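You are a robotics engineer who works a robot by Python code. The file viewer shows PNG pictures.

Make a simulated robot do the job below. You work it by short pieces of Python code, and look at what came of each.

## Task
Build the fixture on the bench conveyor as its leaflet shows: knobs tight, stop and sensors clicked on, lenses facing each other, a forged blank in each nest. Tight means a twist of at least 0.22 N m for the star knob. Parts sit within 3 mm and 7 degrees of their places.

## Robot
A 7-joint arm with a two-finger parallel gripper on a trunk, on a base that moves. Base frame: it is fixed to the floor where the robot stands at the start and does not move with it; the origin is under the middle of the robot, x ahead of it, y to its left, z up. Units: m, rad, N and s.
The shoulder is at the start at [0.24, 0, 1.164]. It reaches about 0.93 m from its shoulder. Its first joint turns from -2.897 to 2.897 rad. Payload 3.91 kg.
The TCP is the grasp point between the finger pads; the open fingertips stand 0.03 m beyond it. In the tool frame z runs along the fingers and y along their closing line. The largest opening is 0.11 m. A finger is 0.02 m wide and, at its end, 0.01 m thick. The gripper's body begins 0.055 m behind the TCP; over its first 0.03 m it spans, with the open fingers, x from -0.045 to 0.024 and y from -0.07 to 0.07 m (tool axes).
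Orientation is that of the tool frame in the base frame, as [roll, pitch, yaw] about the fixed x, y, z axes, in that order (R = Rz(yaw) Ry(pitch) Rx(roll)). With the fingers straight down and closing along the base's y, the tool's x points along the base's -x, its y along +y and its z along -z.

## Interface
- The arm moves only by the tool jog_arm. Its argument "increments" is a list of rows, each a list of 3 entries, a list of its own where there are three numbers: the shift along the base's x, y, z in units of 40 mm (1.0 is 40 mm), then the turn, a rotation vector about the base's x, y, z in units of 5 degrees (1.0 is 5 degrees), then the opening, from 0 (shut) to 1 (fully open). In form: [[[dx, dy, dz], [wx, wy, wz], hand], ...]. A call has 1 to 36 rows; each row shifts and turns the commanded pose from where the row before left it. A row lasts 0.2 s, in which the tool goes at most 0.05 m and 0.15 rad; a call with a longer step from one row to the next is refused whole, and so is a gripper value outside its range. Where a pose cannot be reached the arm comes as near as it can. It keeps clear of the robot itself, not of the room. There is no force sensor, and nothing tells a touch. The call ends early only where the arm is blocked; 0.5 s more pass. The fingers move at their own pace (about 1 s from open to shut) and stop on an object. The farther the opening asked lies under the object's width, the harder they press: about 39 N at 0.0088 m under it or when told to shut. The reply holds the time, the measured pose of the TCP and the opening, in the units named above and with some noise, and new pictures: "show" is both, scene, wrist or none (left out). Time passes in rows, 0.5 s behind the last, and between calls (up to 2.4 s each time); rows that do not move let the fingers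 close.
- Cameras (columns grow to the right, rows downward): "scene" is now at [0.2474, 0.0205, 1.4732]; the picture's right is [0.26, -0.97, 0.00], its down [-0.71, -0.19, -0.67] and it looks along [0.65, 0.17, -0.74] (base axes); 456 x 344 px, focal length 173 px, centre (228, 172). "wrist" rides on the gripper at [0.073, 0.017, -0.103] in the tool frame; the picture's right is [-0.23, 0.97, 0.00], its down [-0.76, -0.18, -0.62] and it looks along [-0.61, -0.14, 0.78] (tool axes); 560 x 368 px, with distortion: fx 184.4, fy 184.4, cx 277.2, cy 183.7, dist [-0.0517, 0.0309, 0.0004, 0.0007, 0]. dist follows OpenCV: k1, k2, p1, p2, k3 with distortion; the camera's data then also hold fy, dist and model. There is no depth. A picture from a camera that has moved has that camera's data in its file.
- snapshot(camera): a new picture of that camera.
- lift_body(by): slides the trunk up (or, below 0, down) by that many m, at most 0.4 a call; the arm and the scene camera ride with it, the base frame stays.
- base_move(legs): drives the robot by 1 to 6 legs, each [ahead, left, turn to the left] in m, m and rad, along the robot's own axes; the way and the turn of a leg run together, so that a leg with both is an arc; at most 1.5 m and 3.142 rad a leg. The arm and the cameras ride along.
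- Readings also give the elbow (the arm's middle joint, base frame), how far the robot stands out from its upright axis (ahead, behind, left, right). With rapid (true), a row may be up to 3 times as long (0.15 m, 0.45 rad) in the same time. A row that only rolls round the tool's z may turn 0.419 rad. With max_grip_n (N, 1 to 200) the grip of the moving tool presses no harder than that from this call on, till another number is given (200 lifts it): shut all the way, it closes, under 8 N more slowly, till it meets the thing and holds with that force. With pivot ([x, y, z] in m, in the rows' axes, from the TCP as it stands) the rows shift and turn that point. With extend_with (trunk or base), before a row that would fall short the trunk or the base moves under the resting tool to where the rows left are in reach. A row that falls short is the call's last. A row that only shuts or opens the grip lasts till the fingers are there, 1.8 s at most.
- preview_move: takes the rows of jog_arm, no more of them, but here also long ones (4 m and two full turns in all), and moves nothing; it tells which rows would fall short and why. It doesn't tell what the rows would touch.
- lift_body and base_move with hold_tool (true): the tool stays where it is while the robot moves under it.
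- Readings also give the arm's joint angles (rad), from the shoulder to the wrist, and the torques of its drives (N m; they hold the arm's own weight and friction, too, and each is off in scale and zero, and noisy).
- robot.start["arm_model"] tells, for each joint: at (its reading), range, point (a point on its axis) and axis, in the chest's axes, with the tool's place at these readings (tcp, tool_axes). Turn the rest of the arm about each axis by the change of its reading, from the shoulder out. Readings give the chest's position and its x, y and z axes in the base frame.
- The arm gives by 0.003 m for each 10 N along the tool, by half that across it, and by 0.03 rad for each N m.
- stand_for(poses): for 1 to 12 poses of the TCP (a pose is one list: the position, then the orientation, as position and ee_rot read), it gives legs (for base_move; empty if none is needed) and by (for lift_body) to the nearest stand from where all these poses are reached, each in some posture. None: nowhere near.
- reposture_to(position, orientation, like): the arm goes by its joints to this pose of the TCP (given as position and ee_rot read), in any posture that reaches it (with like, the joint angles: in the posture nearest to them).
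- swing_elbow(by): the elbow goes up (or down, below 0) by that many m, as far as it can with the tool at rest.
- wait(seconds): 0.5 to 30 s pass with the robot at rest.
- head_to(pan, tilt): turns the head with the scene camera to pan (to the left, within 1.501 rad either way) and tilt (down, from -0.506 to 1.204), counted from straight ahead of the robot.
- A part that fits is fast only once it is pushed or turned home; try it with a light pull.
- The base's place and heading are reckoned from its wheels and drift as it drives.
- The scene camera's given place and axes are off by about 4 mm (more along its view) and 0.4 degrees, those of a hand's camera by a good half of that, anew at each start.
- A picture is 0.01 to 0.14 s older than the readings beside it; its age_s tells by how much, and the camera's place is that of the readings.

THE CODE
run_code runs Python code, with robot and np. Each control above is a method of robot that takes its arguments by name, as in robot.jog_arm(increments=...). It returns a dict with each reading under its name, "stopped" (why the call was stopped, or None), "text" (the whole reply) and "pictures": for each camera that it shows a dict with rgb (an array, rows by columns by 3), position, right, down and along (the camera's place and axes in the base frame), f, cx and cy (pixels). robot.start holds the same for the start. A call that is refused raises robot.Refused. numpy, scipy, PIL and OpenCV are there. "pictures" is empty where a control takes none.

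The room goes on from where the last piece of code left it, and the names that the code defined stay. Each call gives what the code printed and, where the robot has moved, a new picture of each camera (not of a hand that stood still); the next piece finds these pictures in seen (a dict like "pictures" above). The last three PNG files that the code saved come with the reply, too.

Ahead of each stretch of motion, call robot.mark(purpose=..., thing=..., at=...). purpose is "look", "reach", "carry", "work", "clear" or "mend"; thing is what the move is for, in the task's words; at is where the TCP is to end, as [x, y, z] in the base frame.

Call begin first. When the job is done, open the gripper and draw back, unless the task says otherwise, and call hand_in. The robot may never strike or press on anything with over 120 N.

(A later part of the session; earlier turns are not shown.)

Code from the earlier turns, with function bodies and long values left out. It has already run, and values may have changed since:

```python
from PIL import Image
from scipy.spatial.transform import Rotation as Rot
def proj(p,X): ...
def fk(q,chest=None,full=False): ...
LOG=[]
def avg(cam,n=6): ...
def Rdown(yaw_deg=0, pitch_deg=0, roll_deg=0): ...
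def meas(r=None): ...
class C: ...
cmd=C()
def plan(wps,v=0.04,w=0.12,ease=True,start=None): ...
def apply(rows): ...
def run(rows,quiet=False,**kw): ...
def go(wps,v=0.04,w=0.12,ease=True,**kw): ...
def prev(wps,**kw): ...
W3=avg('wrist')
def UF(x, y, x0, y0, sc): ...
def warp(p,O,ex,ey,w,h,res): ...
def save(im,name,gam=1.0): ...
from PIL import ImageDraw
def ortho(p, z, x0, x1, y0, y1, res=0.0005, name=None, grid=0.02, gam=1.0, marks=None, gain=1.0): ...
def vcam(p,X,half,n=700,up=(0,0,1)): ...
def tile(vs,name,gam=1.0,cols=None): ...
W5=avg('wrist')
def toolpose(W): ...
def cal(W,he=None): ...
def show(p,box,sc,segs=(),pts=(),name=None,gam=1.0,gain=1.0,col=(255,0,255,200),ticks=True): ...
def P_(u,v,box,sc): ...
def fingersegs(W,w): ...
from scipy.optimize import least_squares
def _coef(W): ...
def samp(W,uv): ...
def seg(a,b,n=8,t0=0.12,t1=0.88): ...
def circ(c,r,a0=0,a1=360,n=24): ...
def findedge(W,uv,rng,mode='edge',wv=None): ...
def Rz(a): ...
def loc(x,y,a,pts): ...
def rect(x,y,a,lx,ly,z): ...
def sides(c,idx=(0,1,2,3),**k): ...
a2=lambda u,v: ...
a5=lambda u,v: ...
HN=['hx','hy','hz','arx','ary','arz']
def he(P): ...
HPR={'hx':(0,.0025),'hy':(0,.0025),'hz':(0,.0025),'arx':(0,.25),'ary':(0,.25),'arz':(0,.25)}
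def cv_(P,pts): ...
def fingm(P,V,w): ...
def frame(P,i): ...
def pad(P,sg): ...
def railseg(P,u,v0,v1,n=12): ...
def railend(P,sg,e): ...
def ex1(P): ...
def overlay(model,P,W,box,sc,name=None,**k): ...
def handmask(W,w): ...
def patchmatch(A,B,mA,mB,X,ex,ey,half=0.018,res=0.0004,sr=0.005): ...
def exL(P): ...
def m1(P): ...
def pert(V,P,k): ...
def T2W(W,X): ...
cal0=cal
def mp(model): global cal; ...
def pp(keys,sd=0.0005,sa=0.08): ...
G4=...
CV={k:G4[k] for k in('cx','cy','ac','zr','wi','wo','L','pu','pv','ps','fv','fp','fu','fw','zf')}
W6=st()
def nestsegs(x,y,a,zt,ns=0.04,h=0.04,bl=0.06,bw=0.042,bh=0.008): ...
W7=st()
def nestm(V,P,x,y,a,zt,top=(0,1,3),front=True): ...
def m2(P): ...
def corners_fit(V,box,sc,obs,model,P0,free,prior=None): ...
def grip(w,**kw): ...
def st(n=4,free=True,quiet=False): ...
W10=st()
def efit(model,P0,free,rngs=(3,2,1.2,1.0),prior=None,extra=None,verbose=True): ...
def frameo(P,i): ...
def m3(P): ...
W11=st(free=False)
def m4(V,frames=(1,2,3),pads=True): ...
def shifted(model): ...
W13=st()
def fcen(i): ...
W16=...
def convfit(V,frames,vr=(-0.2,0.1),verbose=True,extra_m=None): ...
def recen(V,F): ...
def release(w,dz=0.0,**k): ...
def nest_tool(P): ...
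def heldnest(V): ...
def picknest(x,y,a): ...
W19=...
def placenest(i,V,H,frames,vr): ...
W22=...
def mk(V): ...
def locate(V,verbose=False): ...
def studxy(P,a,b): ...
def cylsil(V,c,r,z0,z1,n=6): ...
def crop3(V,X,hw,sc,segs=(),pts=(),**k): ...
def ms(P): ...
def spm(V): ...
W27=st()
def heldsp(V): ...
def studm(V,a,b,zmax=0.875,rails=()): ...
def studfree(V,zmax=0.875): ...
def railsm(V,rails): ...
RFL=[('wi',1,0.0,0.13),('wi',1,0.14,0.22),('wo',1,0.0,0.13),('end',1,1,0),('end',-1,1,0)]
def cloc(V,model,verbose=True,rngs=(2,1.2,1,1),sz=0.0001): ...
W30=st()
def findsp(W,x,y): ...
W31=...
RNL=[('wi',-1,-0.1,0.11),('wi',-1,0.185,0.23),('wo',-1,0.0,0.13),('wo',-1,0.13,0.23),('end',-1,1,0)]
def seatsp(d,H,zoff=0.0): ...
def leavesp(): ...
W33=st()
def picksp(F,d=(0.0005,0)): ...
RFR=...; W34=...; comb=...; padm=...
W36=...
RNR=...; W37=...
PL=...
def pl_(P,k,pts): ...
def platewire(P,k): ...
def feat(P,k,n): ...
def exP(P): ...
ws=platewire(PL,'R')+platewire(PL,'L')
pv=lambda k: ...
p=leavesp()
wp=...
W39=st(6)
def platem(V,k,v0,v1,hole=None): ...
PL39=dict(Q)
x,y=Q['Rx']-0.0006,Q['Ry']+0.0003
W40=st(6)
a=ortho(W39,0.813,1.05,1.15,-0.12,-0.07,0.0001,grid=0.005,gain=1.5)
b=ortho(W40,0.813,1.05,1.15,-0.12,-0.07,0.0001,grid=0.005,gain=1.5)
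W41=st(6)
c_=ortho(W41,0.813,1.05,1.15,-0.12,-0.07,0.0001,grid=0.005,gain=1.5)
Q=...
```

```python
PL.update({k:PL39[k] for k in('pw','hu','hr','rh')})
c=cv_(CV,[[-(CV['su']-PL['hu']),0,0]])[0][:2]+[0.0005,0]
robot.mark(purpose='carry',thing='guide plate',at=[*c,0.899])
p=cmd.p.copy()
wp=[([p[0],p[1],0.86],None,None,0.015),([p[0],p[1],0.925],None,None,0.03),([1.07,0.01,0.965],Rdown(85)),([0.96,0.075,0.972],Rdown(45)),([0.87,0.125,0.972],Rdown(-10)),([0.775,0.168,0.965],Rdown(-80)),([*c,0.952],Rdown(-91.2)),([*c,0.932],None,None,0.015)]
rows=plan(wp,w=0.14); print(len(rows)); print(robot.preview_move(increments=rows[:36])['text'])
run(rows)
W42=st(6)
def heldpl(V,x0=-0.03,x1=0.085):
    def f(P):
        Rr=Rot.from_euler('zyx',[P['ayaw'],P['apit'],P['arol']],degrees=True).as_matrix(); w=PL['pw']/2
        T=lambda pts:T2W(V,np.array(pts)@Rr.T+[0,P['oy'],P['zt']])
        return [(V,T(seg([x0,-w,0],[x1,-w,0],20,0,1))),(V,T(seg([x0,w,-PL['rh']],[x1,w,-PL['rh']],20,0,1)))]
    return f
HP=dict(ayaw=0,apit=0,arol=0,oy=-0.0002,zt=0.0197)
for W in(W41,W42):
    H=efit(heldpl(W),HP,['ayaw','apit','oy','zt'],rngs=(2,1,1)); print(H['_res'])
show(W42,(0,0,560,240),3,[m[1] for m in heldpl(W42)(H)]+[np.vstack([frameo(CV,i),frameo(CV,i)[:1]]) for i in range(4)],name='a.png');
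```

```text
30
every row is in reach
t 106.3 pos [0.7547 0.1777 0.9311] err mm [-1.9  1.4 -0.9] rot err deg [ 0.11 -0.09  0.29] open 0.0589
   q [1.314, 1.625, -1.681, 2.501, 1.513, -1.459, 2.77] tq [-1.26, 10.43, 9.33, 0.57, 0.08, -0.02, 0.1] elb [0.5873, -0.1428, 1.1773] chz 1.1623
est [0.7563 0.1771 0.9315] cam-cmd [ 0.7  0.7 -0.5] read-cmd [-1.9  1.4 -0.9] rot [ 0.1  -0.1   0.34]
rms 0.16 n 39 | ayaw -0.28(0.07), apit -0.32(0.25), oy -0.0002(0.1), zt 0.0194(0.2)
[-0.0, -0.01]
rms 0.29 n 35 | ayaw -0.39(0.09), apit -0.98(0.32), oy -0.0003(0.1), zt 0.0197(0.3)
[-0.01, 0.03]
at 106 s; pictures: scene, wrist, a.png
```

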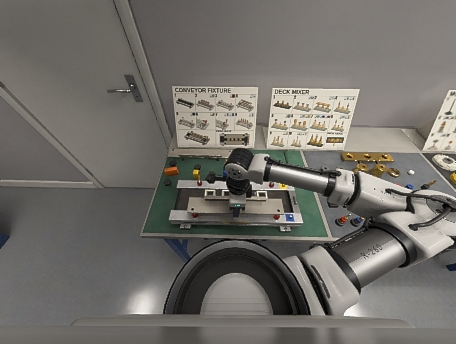

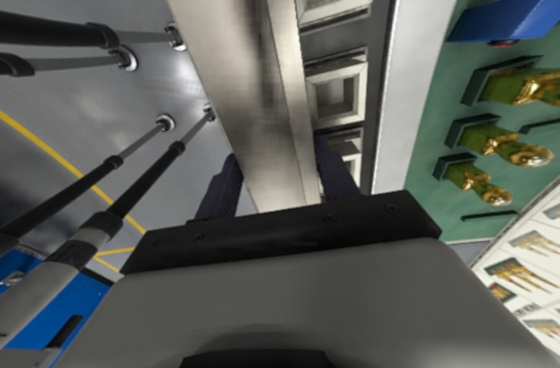

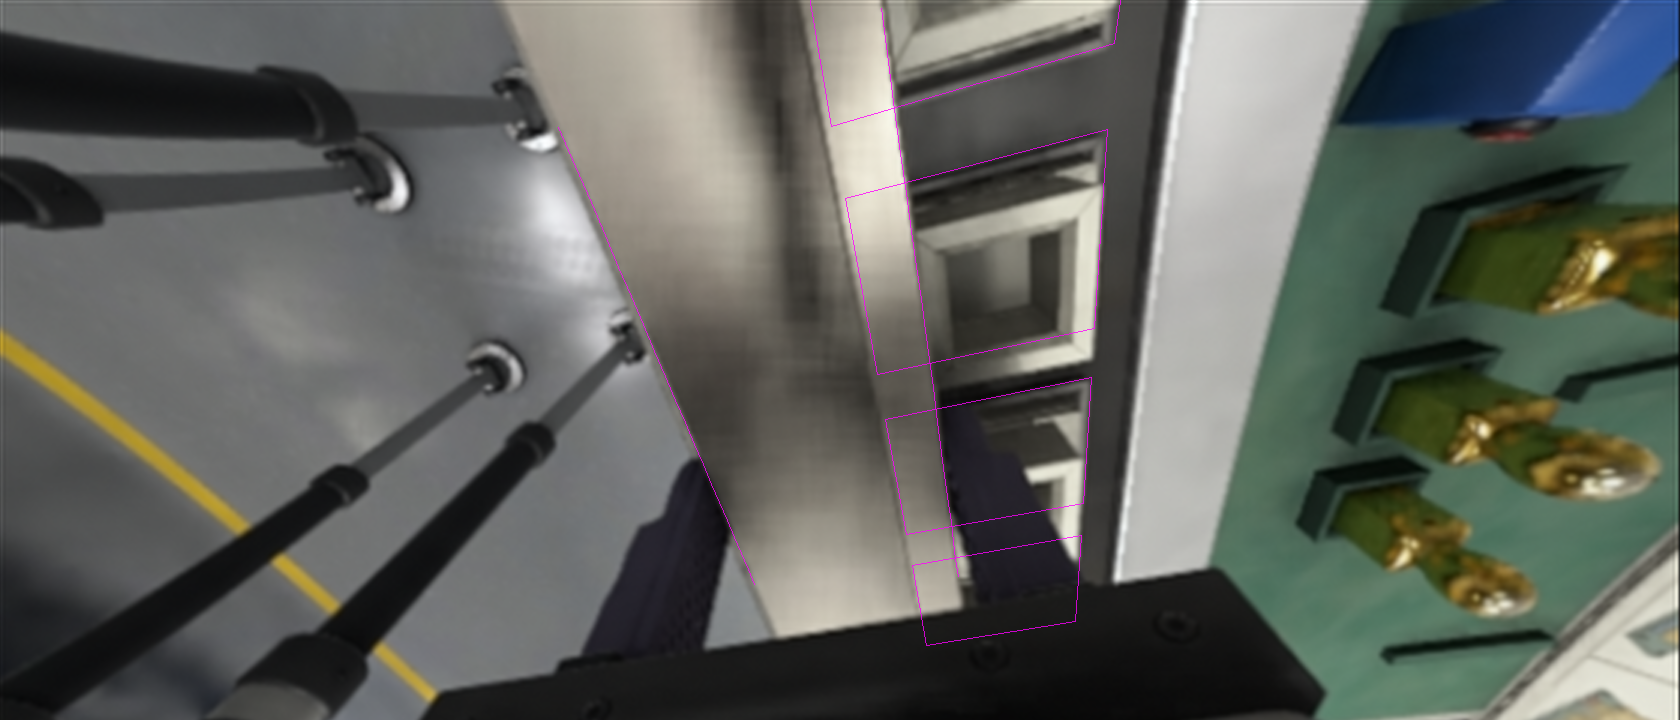

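```python
def heldpl(V,x0=-0.03,x1=0.085,xo=None):
    def f(P):
        Rr=Rot.from_euler('zyx',[P['ayaw'],P['apit'],P['arol']],degrees=True).as_matrix(); w=PL['pw']/2
        T=lambda pts:T2W(V,np.array(pts)@Rr.T+[0,P['oy'],P['zt']])
        return [(V,T(seg([xo or x0,-w,0],[x1+0.012,-w,0],24,0,1))),(V,T(seg([x0,w,-PL['rh']],[x1,w,-PL['rh']],24,0,1)))]
    return f
def platepose(V,H,ox=0.0):
    Rr=Rot.from_euler('zyx',[H['ayaw'],H['apit'],H['arol']],degrees=True).as_matrix()
    return T2W(V,np.array([[sg*0.15,-PL['hu'],0.006] for sg in(1,-1)])@Rr.T+[ox,H['oy'],H['zt']])
H41=efit(heldpl(W41),HP,['ayaw','apit','oy','zt'],rngs=(2,1,1))
H=efit(heldpl(W42),H41,['ayaw','apit','oy','zt'],rngs=(1,0.8))
for W in (W41,W42):
    print([(((proj(m[0],m[1])-e)*n).sum(1)).round(1).tolist() for m in heldpl(W)(H41) for e,n,ok in [findedge(m[0],proj(m[0],m[1]),1.5)]])
def midm(V,sg):
    def f(P):
        o=[(V,railseg(P,sg*P['wi'],-0.1,0.08,20)),(V,railseg(P,sg*P['wo'],-0.1,0.08,20))]
        for i,e in(((2,1),(3,-1),(1,1)) if sg>0 else ((1,-1),(0,1),(2,-1))):
            v=P['fv']+i*P['fp']+e*P['fwo']/2
            o.append((V,cv_(P,seg([sg*(0.0 if i in(2,3) and sg>0 or i in(0,1) and sg<0 else 0.012),v,P['zf']],[sg*0.031,v,P['zf']],8,0,1))))
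        return o
    return f
V=cloc(W42,midm(W42,1),sz=0.0003)
hs=platepose(V,H41,0.0002); print(hs,[studxy(CV,-1,1),studxy(CV,-1,-1)])
S42=avg('scene',10)
tile([show(V,(280,0,440,200),4,[m[1] for m in midm(V,1)(CV)]),show(S42,(180,180,300,230),8).resize((960,800))],'a.png')
```

```text
rms 0.18 n 47 | ayaw -0.27(0.07), apit -0.39(0.23), oy -0.0002(0.1), zt 0.0194(0.2)
rms 0.27 n 43 | ayaw -0.48(0.07), apit -1.16(0.26), oy -0.0002(0.1), zt 0.0196(0.3)
[[0.0, -0.1, 0.0, -0.1, 0.1, 0.0, -0.2, -0.1, 0.1, 0.1, 0.1, 0.1, 0.1, 0.0, 0.0, 0.0, 0.0, 0.0, 0.0, -0.1, 0.0, 0.0, 0.0, 0.0], [-0.1, 0.1, -0.5, -1.5, 0.2, -0.1, 0.5, 0.2, -0.2, 0.0, -0.2, -0.4, -0.2, 0.0, 0.1, 0.2, 0.2, 0.3, 0.1, 0.1, 0.1, 0.1, -0.4, -0.2]]
[[0.0, -0.2, -0.4, 1.5, 0.2, 0.1, 0.0, 0.1, 0.1, -0.2, -0.2, -0.3, -0.3, -0.4, 0.0, -0.1, 1.5, 1.5, 1.5, -0.5, -0.2, 1.5, 1.5, -0.2], [1.0, -0.3, -1.5, -1.5, -0.9, 0.3, 0.5, 0.4, 0.1, 0.1, -0.4, -0.8, 0.0, 0.6, 1.5, 1.2, 1.1, 0.8, 0.3, 0.8, 0.4, 0.8, 1.0, 0.9]]
rms 0.30 n 59 | cx 0.8087(0.2), cy 0.1739(0.1), ac -1.16(0.05), oz -0.0022(0.3)
  res [-0.1, 0.11, -0.02, 0.08, 0.0] tcp [0.7559 0.1784 0.9337] -cmd [-0.7  2.1  1.7]
[[0.7395 0.3288 0.9075]
 [0.7368 0.0288 0.909 ]] [array([0.7414, 0.3266]), array([0.7356, 0.0266])]
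at 106 s; pictures: a.png
```

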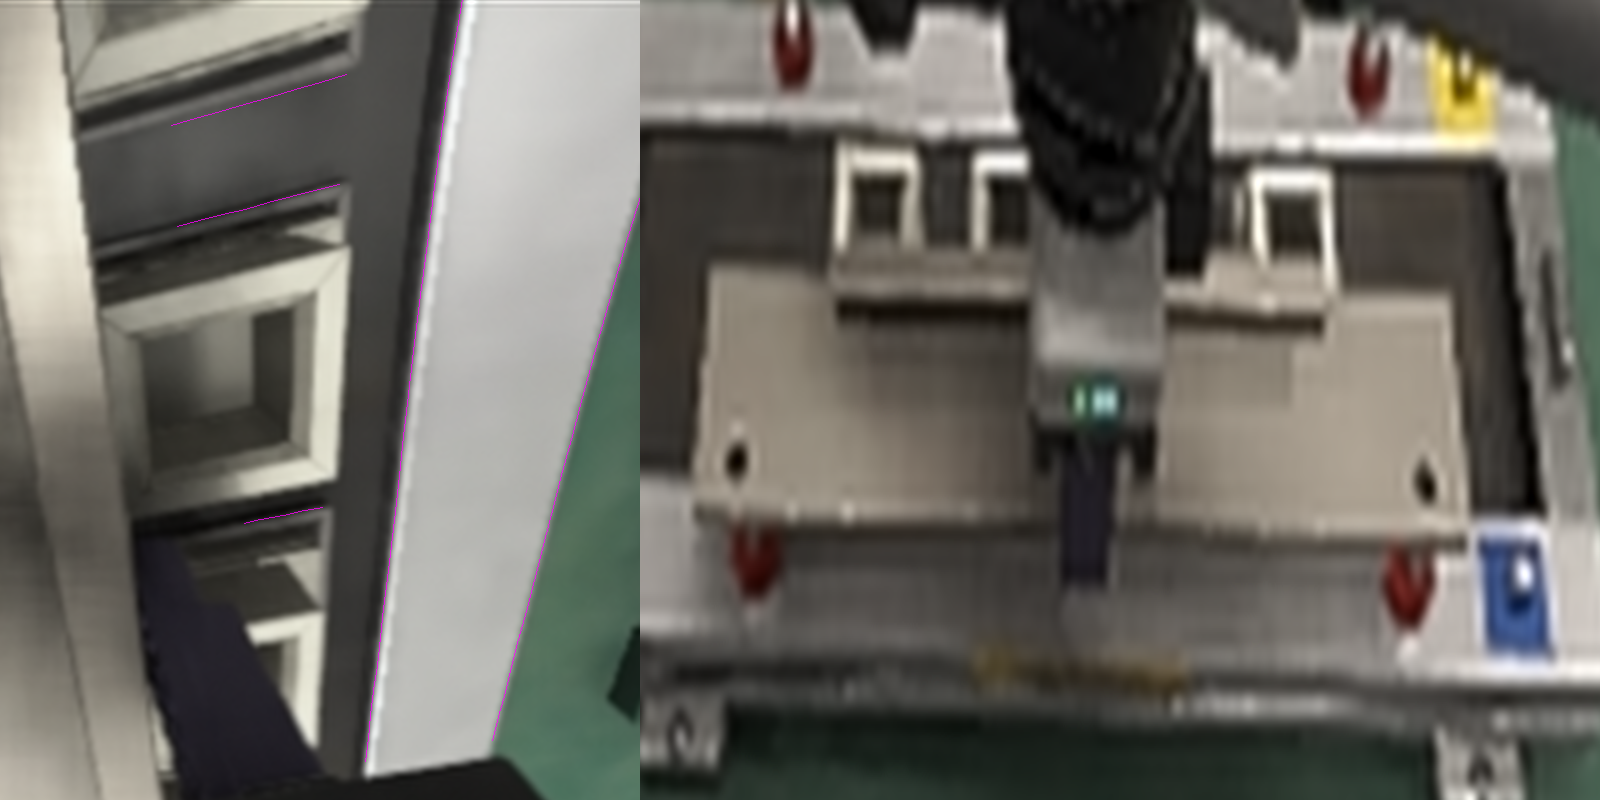

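```python
from scipy.sparse import lil_matrix
def rob(r,f=0.3): return np.sign(r)*f*np.sqrt(2*(np.sqrt(1+(r/f)**2)-1))
def efit(model,P0,free,rngs=(3,2,1.2,1.0),prior=None,extra=None,verbose=True,wt=1.0):
    P=dict(P0); prior=prior or {}
    sc=np.array([1.0 if k.startswith('a') else 1e-3 for k in free])
    for rng in rngs:
        obs=[findedge(m[0],proj(m[0],m[1]),rng,*m[2:]) for m in model(P)] if rng else []
        def res(x):
            Q=dict(P); Q.update(zip(free,x*sc)); r=[]
            if rng:
                for m,(e,n,ok) in zip(model(Q),obs): r.append(wt*min(1,np.sqrt(5/max(ok.sum(),1)))*rob((((proj(m[0],m[1])-e)*n).sum(1))[ok]))
            for k,(v,sg) in prior.items(): r.append([0.3*(Q[k]-v)/sg])
            if extra: r.append(rob(extra(Q),0.7))
            return np.concatenate(r)
        o=least_squares(res,np.array([P[k] for k in free])/sc,x_scale=1.0,max_nfev=12,xtol=1e-6,ftol=1e-5)
        P.update(zip(free,[float(v) for v in o.x*sc]))
    if verbose:
        cov=np.linalg.pinv(o.jac.T@o.jac)*0.3**2
        print('rms %.2f n %d |'%(np.sqrt(np.mean(o.fun**2)),len(o.fun)),', '.join(('%s %.2f(%.2f)'%(k,P[k],e) if k.startswith('a') else '%s %.4f(%.1f)'%(k,P[k],e)) for k,e in zip(free,np.sqrt(np.diag(cov))) if not(k[:2] in('dx','dy','dz','ax','ay','az') and k[2:].isdigit())))
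    P['_res']=[round(float(np.median((((proj(m[0],m[1])-e)*n).sum(1))[ok])),2) if ok.any() else None for m,(e,n,ok) in zip(model(P),obs)]
    return P
def framesm(V,fr): return lambda P:[(V,x) for i in fr for x in sides(frameo(P,i))]
def stm(V,a,b,top=False):
    def f(P):
        c=studxy(P,a,b); d=V['position'][:2]-c; an=np.degrees(np.arctan2(d[1],d[0]))
        o=[(V,x) for x in cylsil(V,c,P['sr'],P['zr']+0.003,P['zr']+0.012)]+[(V,circ([*c,P['zr']],P['sr'],an-60,an+60,8))]
        if top: o+=[(V,circ([*c,P['zs']],P['rt'],an-70,an+70,10))]
        return o
    return f
SPEC={'10':(W10,lambda V:comb(framesm(V,(1,2)),padm(V,-1,(0,2,3)),stm(V,-1,-1,True),railsm(V,[('wi',-1,-0.2,0.1),('wi',1,-0.05,0.15)]))),
'11':(W11,lambda V:comb(framesm(V,(1,2)),padm(V,-1,(0,2,3)),stm(V,-1,-1,True),railsm(V,[('wi',-1,-0.2,0.1)]))),
'16':(W16,lambda V:comb(framesm(V,(2,3)),stm(V,-1,-1,True),stm(V,1,1),railsm(V,[('wi',-1,-0.2,0.1)]))),
'19':(W19,lambda V:comb(framesm(V,(3,)),stm(V,-1,-1),stm(V,1,1),railsm(V,[('wi',-1,-0.12,0.2)]))),
'22':(W22,lambda V:comb(mk(V),stm(V,-1,1,True))),
'13':(W13,lambda V:comb(padm(V,-1,(0,1,2)),railsm(V,[('wi',-1,-0.21,-0.1),('end',-1,-1,0)]))),
'27':(W27,lambda V:comb(stm(V,1,1),railsm(V,RFL),lambda P:[(V,x) for x in sides(frameo(P,3),(0,))])),
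'31':(W31,lambda V:comb(stm(V,-1,1),stm(V,-1,-1),railsm(V,RNL))),
'34':(W34,lambda V:comb(stm(V,1,-1),padm(V,1,(0,1,2,3)),railsm(V,RFR),lambda P:[(V,x) for x in sides(frameo(P,0),(1,))],stm(V,-1,-1))),
'37':(W37,lambda V:comb(stm(V,-1,-1),padm(V,-1,(0,1,2,3)),railsm(V,RNR))),
'33':(W33,lambda V:comb(padm(V,-1,(0,1,2)),stm(V,-1,-1))),
'36':(W36,lambda V:comb(padm(V,-1,(0,1,2)),stm(V,-1,-1))),
'42':(W42,lambda V:midm(V,1))}
FW={'5':(W5,0.085),'13':(W13,0.054),'30':(W30,0.0358),'33':(W33,0.0358),'7':(W7,0.0625)}
def mG(P):
    h=he(P); o=[]
    for k,(W,f) in SPEC.items(): o+=f(pert(cal0(W,h),P,k))(P)
    for k,(W,w) in FW.items(): o+=fingm(P,cal0(W,h),w)
    return o
PG=pp(SPEC.keys(),0.0006,0.04)
G={**CV,**{k:G4[k] for k in HN+['fx','fz','fy']},**{k:0. for k in PG}}
import time; t0=time.time()
G5=efit(mG,G,HN+['fx','fz','fy','cx','cy','ac','zr','wi','wo','L','pu','pv','ps','fv','fp','zf','fuo','fwo','su','sv','sr','zs','rt']+list(PG),rngs=(2,1.2,1),prior={**HPR,**PG,'fx':(0.0098,.0003),'fz':(0.03,.0003),'fy':(0,.0003)})
print(time.time()-t0)
for k in SPEC: print(k,np.round([G5[n+k]*1e3 for n in('dx','dy','dz')],1),np.round([G5[n+k] for n in('ax','ay','az')],2))
```

```text
rms 0.15 n 1361 | hx 0.0020(0.3), hy 0.0021(0.1), hz -0.0025(0.5), arx 0.07(0.03), ary -0.34(0.06), arz -0.03(0.06), fx 0.0094(0.2), fz 0.0300(0.3), fy 0.0006(0.1), cx 0.8078(0.3), cy 0.1755(0.2), ac -1.10(0.06), zr 0.8615(0.5), wi 0.0504(0.1), wo 0.0891(0.1), L 0.4898(0.5), pu 0.0698(0.1), pv -0.2000(0.2), ps 0.0295(0.1), fv -0.0996(0.2), fp 0.0661(0.1), zf 0.8637(0.5), fuo 0.0678(0.1), fwo 0.0499(0.1), su 0.0698(0.1), sv 0.1501(0.2), sr 0.0039(0.0), zs 0.8949(0.6), rt 0.0029(0.1)
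43.92668032646179
10 [-0.2  0.1 -0.3] [ 0.02 -0.02  0.02]
11 [-0.1  0.9  0.3] [ 0.03 -0.    0.02]
16 [ 0.6 -0.   0.4] [-0.02  0.01 -0.02]
19 [-0.5 -0.  -0. ] [-0.04  0.01  0.04]
22 [-0.9 -0.1 -0.5] [-0.02  0.01 -0.02]
13 [ 0.5 -0.   0.1] [ 0.01 -0.   -0.02]
27 [ 0.2 -0.7  0.6] [-0.01 -0.    0.01]
31 [0.4 0.  0.1] [ 0.03 -0.   -0.03]
34 [-0.5 -0.4 -0.2] [-0.02 -0.01 -0.01]
37 [ 0.3 -0.1 -0.2] [ 0.01 -0.   -0.02]
33 [ 0.4 -0.2 -0.1] [ 0.   -0.   -0.01]
36 [-0.2  0.1 -0.5] [ 0.   -0.01  0.01]
42 [0.2 0.5 0.3] [-0.01 -0.    0.02]
at 106 s; pictures: none, as the robot has not moved
```

```python
HE=he(G5); CV.update({k:G5[k] for k in CV if k in G5})
W39,W40,W41,W42=[cal(W) for W in(W39,W40,W41,W42)]
Q=efit(platem(W39,'R',-0.16,0.03,-1),PL39,['Rx','Ry','aR','pw','hu'],rngs=(1.2,1)); PL.update(pw=Q['pw'],hu=Q['hu'])
ox=(W41['tR'].T@(np.array([Q['Rx'],Q['Ry'],Q['pz']])-W41['tp']))[0]; print('ox',ox)
H41=efit(heldpl(W41),HP,['ayaw','oy','zt'],rngs=(2,1,1))
H42=efit(heldpl(W42),H41,['ayaw','oy'],rngs=(1,0.8))
V=cloc(W42,midm(W42,1),sz=0.0006)
Hm={**H41,'ayaw':(2*H41['ayaw']+H42['ayaw'])/3}
hs=platepose(V,Hm,ox); tg=np.array([studxy(CV,-1,1),studxy(CV,-1,-1)]); print(hs,tg,(tg-hs[:,:2])*1e3)
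def platecorr(hs,tg):
    a=np.degrees(np.arctan2(*(tg[0]-tg[1])[::-1])-np.arctan2(*(hs[0]-hs[1])[1::-1])); return tg.mean(0)-hs.mean(0)[:2],a
d,a=platecorr(hs,tg); print(d*1e3,a)
```

```text
rms 0.06 n 62 | Rx 1.0984(0.2), Ry -0.0076(0.1), aR -1.23(0.08), pw 0.0595(0.2), hu 0.0176(0.2)
ox 0.0004172415801084445
rms 0.08 n 47 | ayaw -0.18(0.11), oy -0.0001(0.1), zt 0.0197(0.3)
rms 0.15 n 34 | ayaw -0.21(0.14), oy -0.0001(0.1)
rms 0.17 n 59 | cx 0.8079(0.2), cy 0.1747(0.1), ac -1.15(0.09), oz -0.0008(0.3)
  res [0.0, 0.01, -0.44, 0.65, 0.22] tcp [0.7563 0.1779 0.9323] -cmd [-0.3  1.7  0.3]
[[0.7403 0.3286 0.9069]
 [0.737  0.0286 0.9063]] [[0.741  0.3269]
 [0.7352 0.0269]] [[ 0.7087 -1.6454]
 [-1.8065 -1.7325]]
[-0.5489 -1.689 ] -0.47995745491091035
at 106 s; pictures: none, as the robot has not moved
```

```python
p=cmd.p[:2]+d; Rn=Rz(a)@cmd.R
go([([*p,0.9238],Rn)],v=0.005)
W43=st(6)
V=cloc(W43,midm(W43,1),sz=0.0006)
hs=platepose(V,Hm,ox); print(hs,(tg-hs[:,:2])*1e3); d,a=platecorr(hs,tg); print(d*1e3,a)
```

```text
t 107.0 pos [0.7549 0.1758 0.9241] err mm [-1.1  1.2  0.3] rot err deg [0.12 0.02 0.32] open 0.0589
   q [1.321, 1.616, -1.705, 2.501, 1.489, -1.454, 2.773] tq [-0.9, 9.85, 8.92, 0.74, -0.05, 0.05, 0.07] elb [0.5854, -0.1403, 1.1733] chz 1.1623
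est [0.7555 0.175  0.9238] cam-cmd [-1.1 -0.6 -0.1] read-cmd [-1.1  1.2  0.3] rot [0.11 0.05 0.35]
rms 0.17 n 59 | cx 0.8078(0.2), cy 0.1752(0.1), ac -1.23(0.09), oz -0.0002(0.3)
  res [-0.1, 0.02, -0.94, 0.19, 0.04] tcp [0.7556 0.1751 0.924 ] -cmd [-0.5  0.6  0.2]
[[0.7405 0.3259 0.8986]
 [0.7352 0.0259 0.898 ]] [[ 0.4845  1.0208]
 [-0.0083  0.9048]]
[0.2381 0.9628] -0.0936777125662974
at 107 s; pictures: scene, wrist
```

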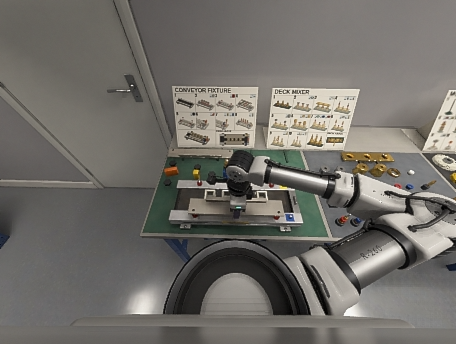

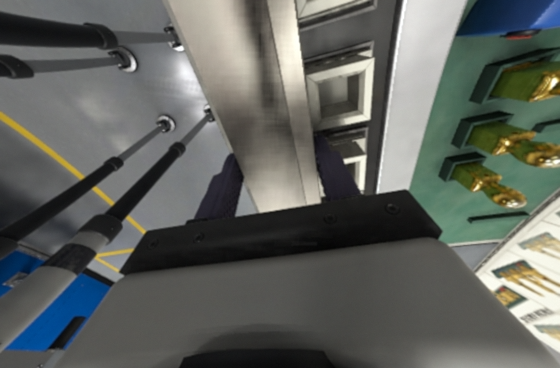

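```python
p=cmd.p[:2]+[0.0002,0.0006]
go([([*p,0.914],None)],v=0.005)
W44=st(6,free=False)
H44=efit(heldpl(W44),H41,['ayaw','apit','oy','zt'],rngs=(1.5,1))
S44=avg('scene',10)
tile([show(S44,(180,185,300,230),10)],'a.png')
```

```text
t 107.7 pos [0.7559 0.1752 0.9154] err mm [-0.3  0.   1.4] rot err deg [0.06 0.09 0.32] open 0.0589
   q [1.314, 1.602, -1.737, 2.494, 1.457, -1.445, 2.775] tq [-1.35, 10.04, 9.14, 0.63, 0.08, 0.01, 0.12] elb [0.5907, -0.1447, 1.1695] chz 1.1623
est [0.7564 0.1753 0.914 ] cam-cmd [ 0.7  0.2 -1.3] read-cmd [-0.3  0.   1.4] rot [0.05 0.03 0.38]
rms 0.15 n 45 | ayaw -0.40(0.14), apit -1.29(0.50), oy -0.0001(0.1), zt 0.0194(0.5)
at 108 s; pictures: scene, wrist, a.png
```

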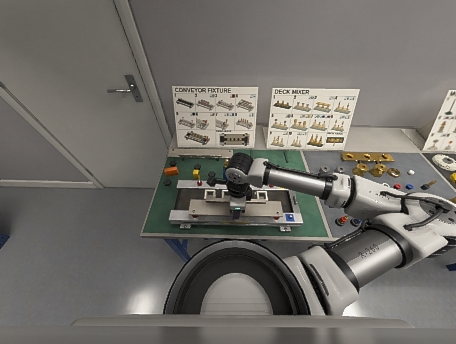

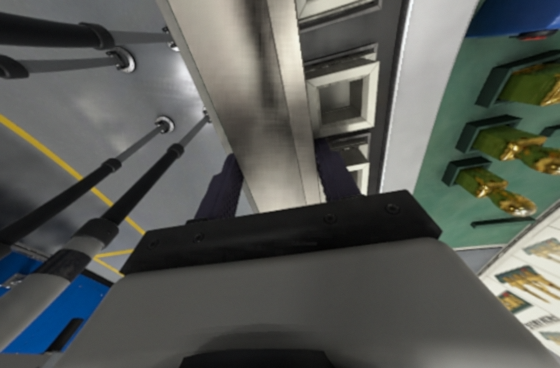

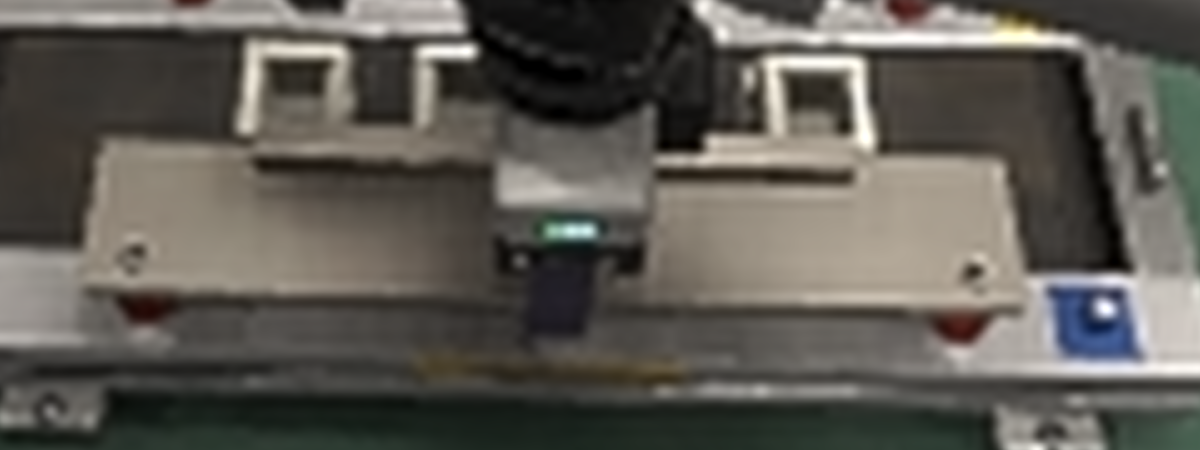

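```python
go([([*cmd.p[:2],0.8975],None)],v=0.007)
W45=st(6,free=False)
H45=efit(heldpl(W45),H41,['ayaw','apit','oy','zt'],rngs=(1.5,1))
S45=avg('scene',10)
tile([show(S45,(180,185,300,230),10)],'a.png')
```

```text
t 108.6 pos [0.756  0.1761 0.9087] err mm [-0.2  0.9 11.2] rot err deg [0.07 0.32 0.37] open 0.0589
   q [1.309, 1.59, -1.756, 2.484, 1.443, -1.443, 2.773] tq [-1.69, 7.0, -0.45, 1.17, 0.55, -0.08, 0.05] elb [0.5909, -0.1423, 1.1637] chz 1.1641
est [0.7562 0.1753 0.9085] cam-cmd [ 0.1 -0.7 10.9] read-cmd [-0.2  0.9 11.2] rot [0.03 0.29 0.34]
rms 0.11 n 44 | ayaw -0.33(0.15), apit -0.61(0.49), oy -0.0002(0.1), zt 0.0200(0.5)
at 109 s; pictures: scene, wrist, a.png
```

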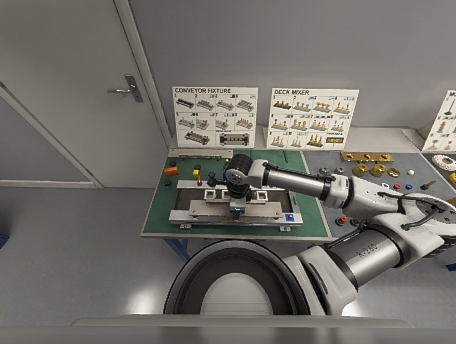

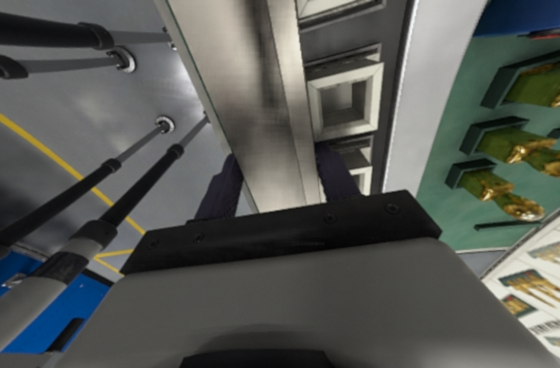

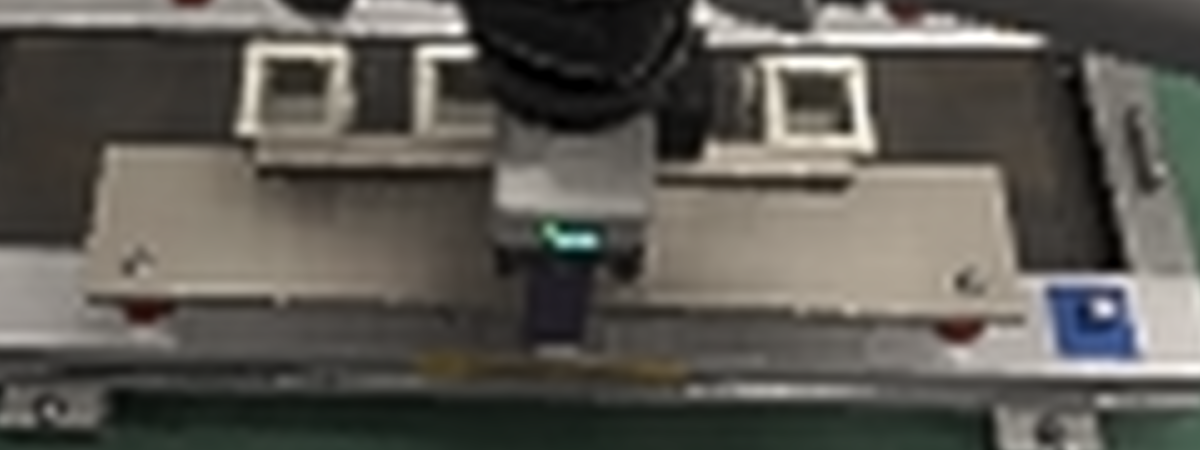

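```python
def jac(q):
    P,R,pts,axs=fk(q,full=True); return np.array([np.r_[np.cross(a,P-p),a] for p,a in zip(pts,axs)])
def wrench(r0,r1):
    dt=np.array(r1['joint torques'])-np.array(r0['joint torques']); J=jac(r1['joint angles'])
    w=1/np.array([.4,.4,.3,.3,.1,.1,.05]); return np.linalg.lstsq(J*w[:,None],-dt*w,rcond=None)[0]
print(wrench(LOG[-2],LOG[-1]))
h=feat(Q,'R','h-')
V3c=pert(cal(W3),G4,'3')
tile([crop3(W39,h,14,18,[circ(h,0.005),circ(h-[0,0,0.006],0.005)],gam=0.8),crop3(cal(W7),h,14,18,gam=0.7),crop3(V3c,feat(PL,'L','h-'),14,18,gam=0.7)],'a.png')
c1,c2=studxy(CV,-1,1),studxy(CV,-1,-1)
S38=S42
tile([crop3(S,[*c,0.875],10,20,[circ([*c,0.8615],0.011),circ([*c,0.8735],0.011),circ([*c,0.895],0.004)]) for c in(c1,c2) for S in(S42,S44,S45)],'b.png',cols=3)
```

```text
[ 5.1791 -1.0642 31.7571  0.1236  0.5311 -0.0703]
at 109 s; pictures: a.png, b.png
```

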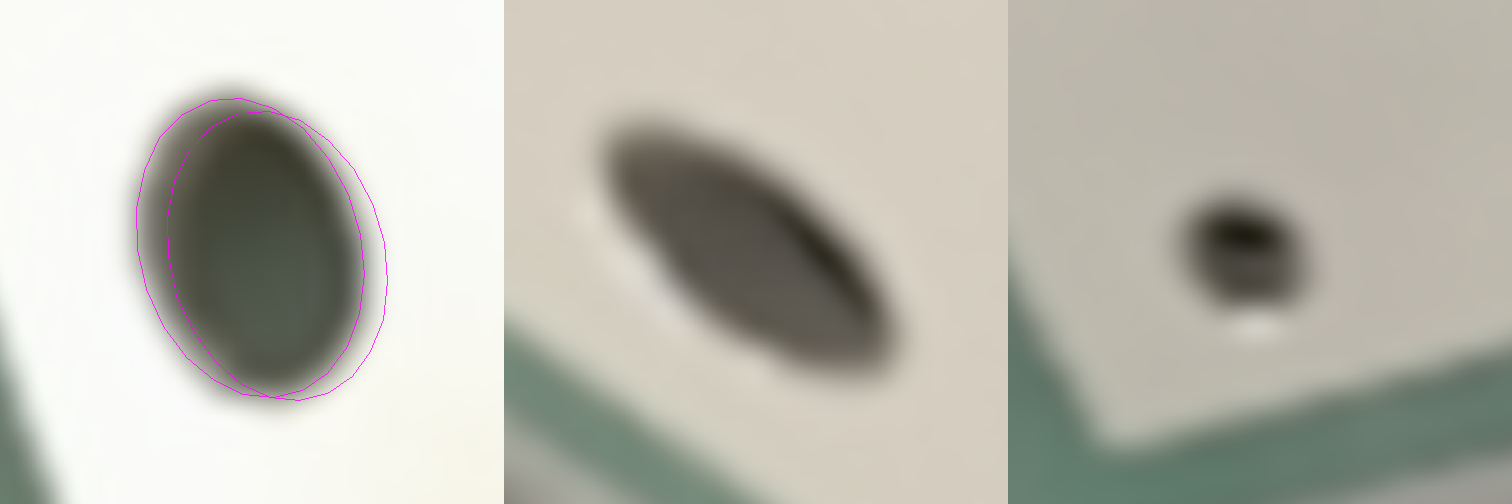

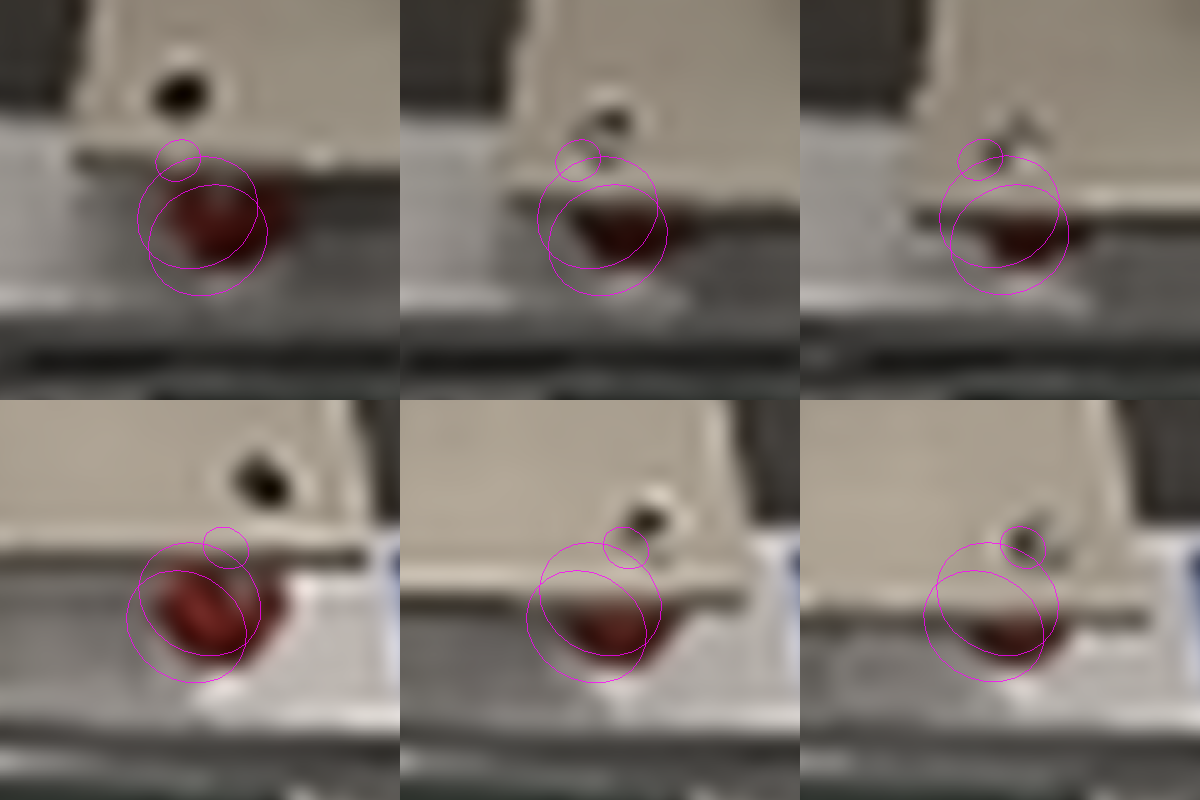

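```python
c=studxy(CV,1,-1); ims=[]
for W,a,b in((W7,1,-1),(W6,1,-1),(W36,-1,-1),(W13,-1,-1)):
    V=cal(W); c=studxy(CV,a,b)
    if W is not W13:
        mm=lambda P:[(V,x) for x in cylsil(V,[P['x'],P['y']],P['r1'],0.866,0.877)]+[(V,x) for x in cylsil(V,[P['x'],P['y']],P['r2'],0.883,0.891)]
        F=efit(mm,dict(x=c[0],y=c[1],r1=0.004,r2=0.004),['x','y','r1','r2'],rngs=(3,2,1),prior={'x':(c[0],0.001),'y':(c[1],0.001)}); c=np.array([F['x'],F['y']])
    d=V['position'][:2]-c; d/=np.linalg.norm(d); ex_=np.array([-d[1],d[0],0])
    O_=np.array([*(c+0.003*d),0.900])-0.01*ex_
    im=warp(V,O_,ex_,[0,0,-1],0.02-1e-9,0.042-1e-9,0.00005); I=Image.fromarray(np.clip(im,0,255).astype(np.uint8)); D=ImageDraw.Draw(I)
    for z in np.arange(0.86,0.9,0.005): v=(0.9-z)/0.00005; D.line([(0,v),(40,v)],fill=(255,0,0)); D.text((2,v-12),'%.3f'%z,fill=(255,0,0))
    ims.append(I)
tile(ims,'a.png')
```

```text
rms 0.29 n 23 | x 0.8748(0.7), y 0.0242(0.7), r1 0.0042(0.1), r2 0.0033(0.0)
rms 0.31 n 22 | x 0.8740(0.4), y 0.0239(0.9), r1 0.0039(0.1), r2 0.0037(0.1)
rms 0.28 n 26 | x 0.7357(0.2), y 0.0269(1.0), r1 0.0039(0.1), r2 0.0032(0.1)
at 109 s; pictures: a.png
```

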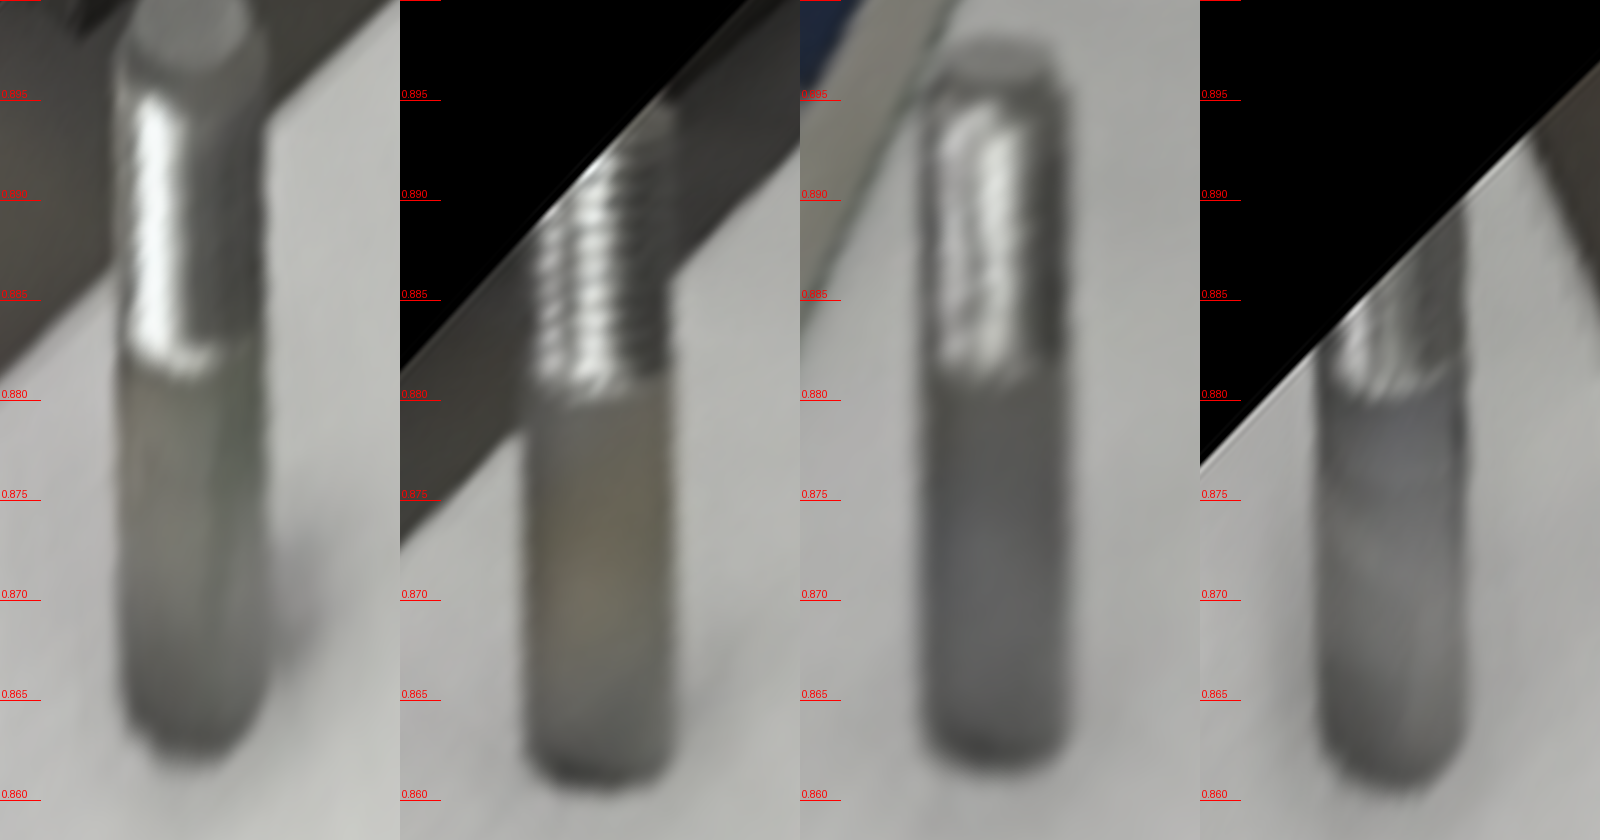

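```python
for W in(W43,W44,W45):
    V=cloc(W,midm(W,1),sz=0.0006)
    Hh=efit(heldpl(W),H41,['ayaw','oy'],rngs=(1.2,0.8))
    hs=platepose(V,Hh,ox); print(((tg-hs[:,:2])*1e3).round(2).tolist(),hs[:,2])
print(wrench(LOG[-3],LOG[-2]))
show(V,(230,0,440,210),6,[m[1] for m in midm(V,1)(CV)]+[m[1] for m in heldpl(V)(Hh)],name='a.png');
```

```text
rms 0.17 n 59 | cx 0.8078(0.2), cy 0.1752(0.1), ac -1.23(0.09), oz -0.0002(0.3)
  res [-0.1, 0.02, -0.94, 0.19, 0.04] tcp [0.7556 0.1751 0.924 ] -cmd [-0.5  0.6  0.2]
rms 0.15 n 39 | ayaw -0.43(0.13), oy -0.0001(0.1)
[[1.11, 1.09], [-0.65, 0.99]] [0.8986 0.898 ]
rms 0.16 n 59 | cx 0.8073(0.2), cy 0.1749(0.1), ac -1.28(0.09), oz 0.0004(0.3)
  res [-0.04, 0.07, 0.42, -0.11, -0.16] tcp [0.757  0.1757 0.9137] -cmd [ 0.8  0.5 -0.3]
rms 0.13 n 35 | ayaw -0.50(0.13), oy -0.0002(0.1)
[[0.08, 0.58], [-2.41, 0.5]] [0.8881 0.8879]
rms 0.28 n 52 | cx 0.8057(0.3), cy 0.1765(0.1), ac -1.21(0.11), oz 0.0016(0.3)
  res [-0.34, 0.45, None, 0.12, -0.76] tcp [0.7583 0.1743 0.9069] -cmd [ 2.1 -0.9  9.4]
rms 0.16 n 41 | ayaw -0.21(0.13), oy -0.0002(0.1)
[[-2.15, 1.93], [-2.58, 1.81]] [0.8814 0.8813]
[-1.1766 -1.5253 -1.0883  0.3142 -0.3726  0.0493]
at 109 s; pictures: a.png
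```

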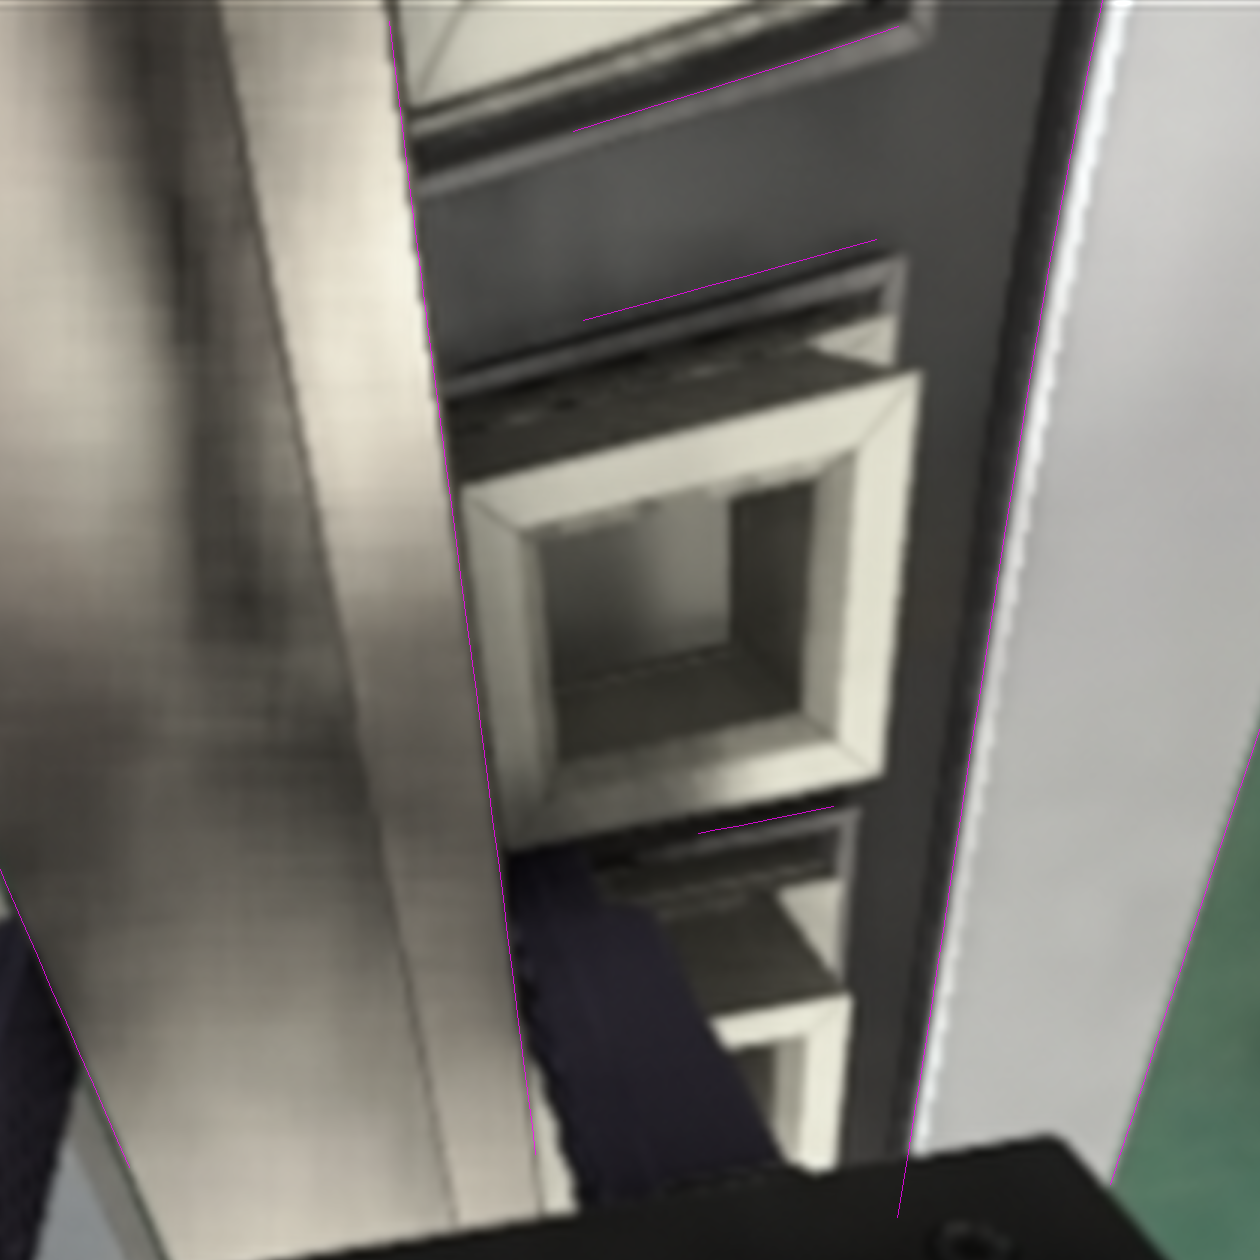

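```python
def framer(P,i):
    c=cv_(P,[[0,P['fv']+i*P['fp'],0]])[0]; return rect(c[0],c[1],P['ac'],P['fu'],P['fw'],P['zf'])
# centre-line size from the empty-frame pictures
V10=pert(cal(W10),G5,'10'); V16=pert(cal(W16),G5,'16')
def mr(P): return [(V10,x,'ridge') for x in sides(framer(P,1),(2,))+sides(framer(P,2),(1,2))]+[(V16,x,'ridge') for x in sides(framer(P,2),(2,))+sides(framer(P,3),(1,2))]+[(V10,x,'ridge') for x in sides(framer(P,1),(1,))]
Fr=efit(mr,{**CV,'fu':0.066,'fw':0.048},['fu','fw'],rngs=(1.5,1)); print(Fr['_res'])
CV['fu']=Fr['fu']; CV['fw']=Fr['fw']
def midm(V,sg):
    def f(P):
        o=[(V,railseg(P,sg*P['wi'],-0.07,0.08,20)),(V,railseg(P,sg*P['wo'],-0.07,0.08,20))]
        for i,e,u0 in(((2,1,-0.012),(3,-1,-0.012),(1,1,0.014)) if sg>0 else ((1,-1,-0.012),(0,1,-0.012),(2,-1,0.014))):
            v=P['fv']+i*P['fp']+e*P['fw']/2
            o.append((V,cv_(P,seg([sg*u0,v,P['zf']],[sg*0.029,v,P['zf']],10,0,1)),'ridge'))
        return o
    return f
for W in(W42,W43,W44,W45):
    V=cloc(W,midm(W,1),sz=0.0006,rngs=(2,1.5,1))
    hs=platepose(V,{**H41,'ayaw':-0.25},ox); print(((tg-hs[:,:2])*1e3).round(2).tolist(),hs[:,2])
show(V,(230,0,440,210),5,[m[1] for m in midm(V,1)(CV)]+[m[1] for m in heldpl(V)(H41)],name='a.png');
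```

```text
rms 0.10 n 55 | fu 0.0652(0.1), fw 0.0470(0.2)
[0.0, 0.17, -0.1, 0.0, 0.02, 0.1, -0.18]
rms 0.12 n 71 | cx 0.8079(0.2), cy 0.1748(0.1), ac -1.18(0.10), oz -0.0007(0.3)
  res [0.01, 0.02, 0.3, -0.31, 0.0] tcp [0.7563 0.1778 0.9322] -cmd [-0.3  1.5  0.2]
[[0.92, -1.47], [-2.09, -1.56]] [0.9068 0.9062]
rms 0.13 n 70 | cx 0.8081(0.2), cy 0.1749(0.1), ac -1.18(0.10), oz -0.0008(0.3)
  res [-0.0, -0.01, 0.35, -0.3, -0.0] tcp [0.7552 0.1756 0.9245] -cmd [-0.8  1.   0.7]
[[0.86, 0.6], [0.34, 0.48]] [0.8992 0.8986]
rms 0.14 n 70 | cx 0.8078(0.2), cy 0.1743(0.1), ac -1.20(0.10), oz -0.0005(0.2)
  res [0.11, -0.09, 0.41, -0.29, -0.0] tcp [0.7565 0.1764 0.9146] -cmd [0.2 1.2 0.6]
[[-0.27, -0.21], [-1.05, -0.32]] [0.889  0.8888]
rms 0.16 n 69 | cx 0.8074(0.2), cy 0.1743(0.1), ac -1.19(0.10), oz -0.0010(0.2)
  res [0.09, -0.03, 0.51, -0.38, -0.0] tcp [0.7566 0.1764 0.9096] -cmd [ 0.4  1.3 12.1]
[[-0.46, -0.25], [-0.99, -0.36]] [0.8841 0.8839]
at 109 s; pictures: a.png
```

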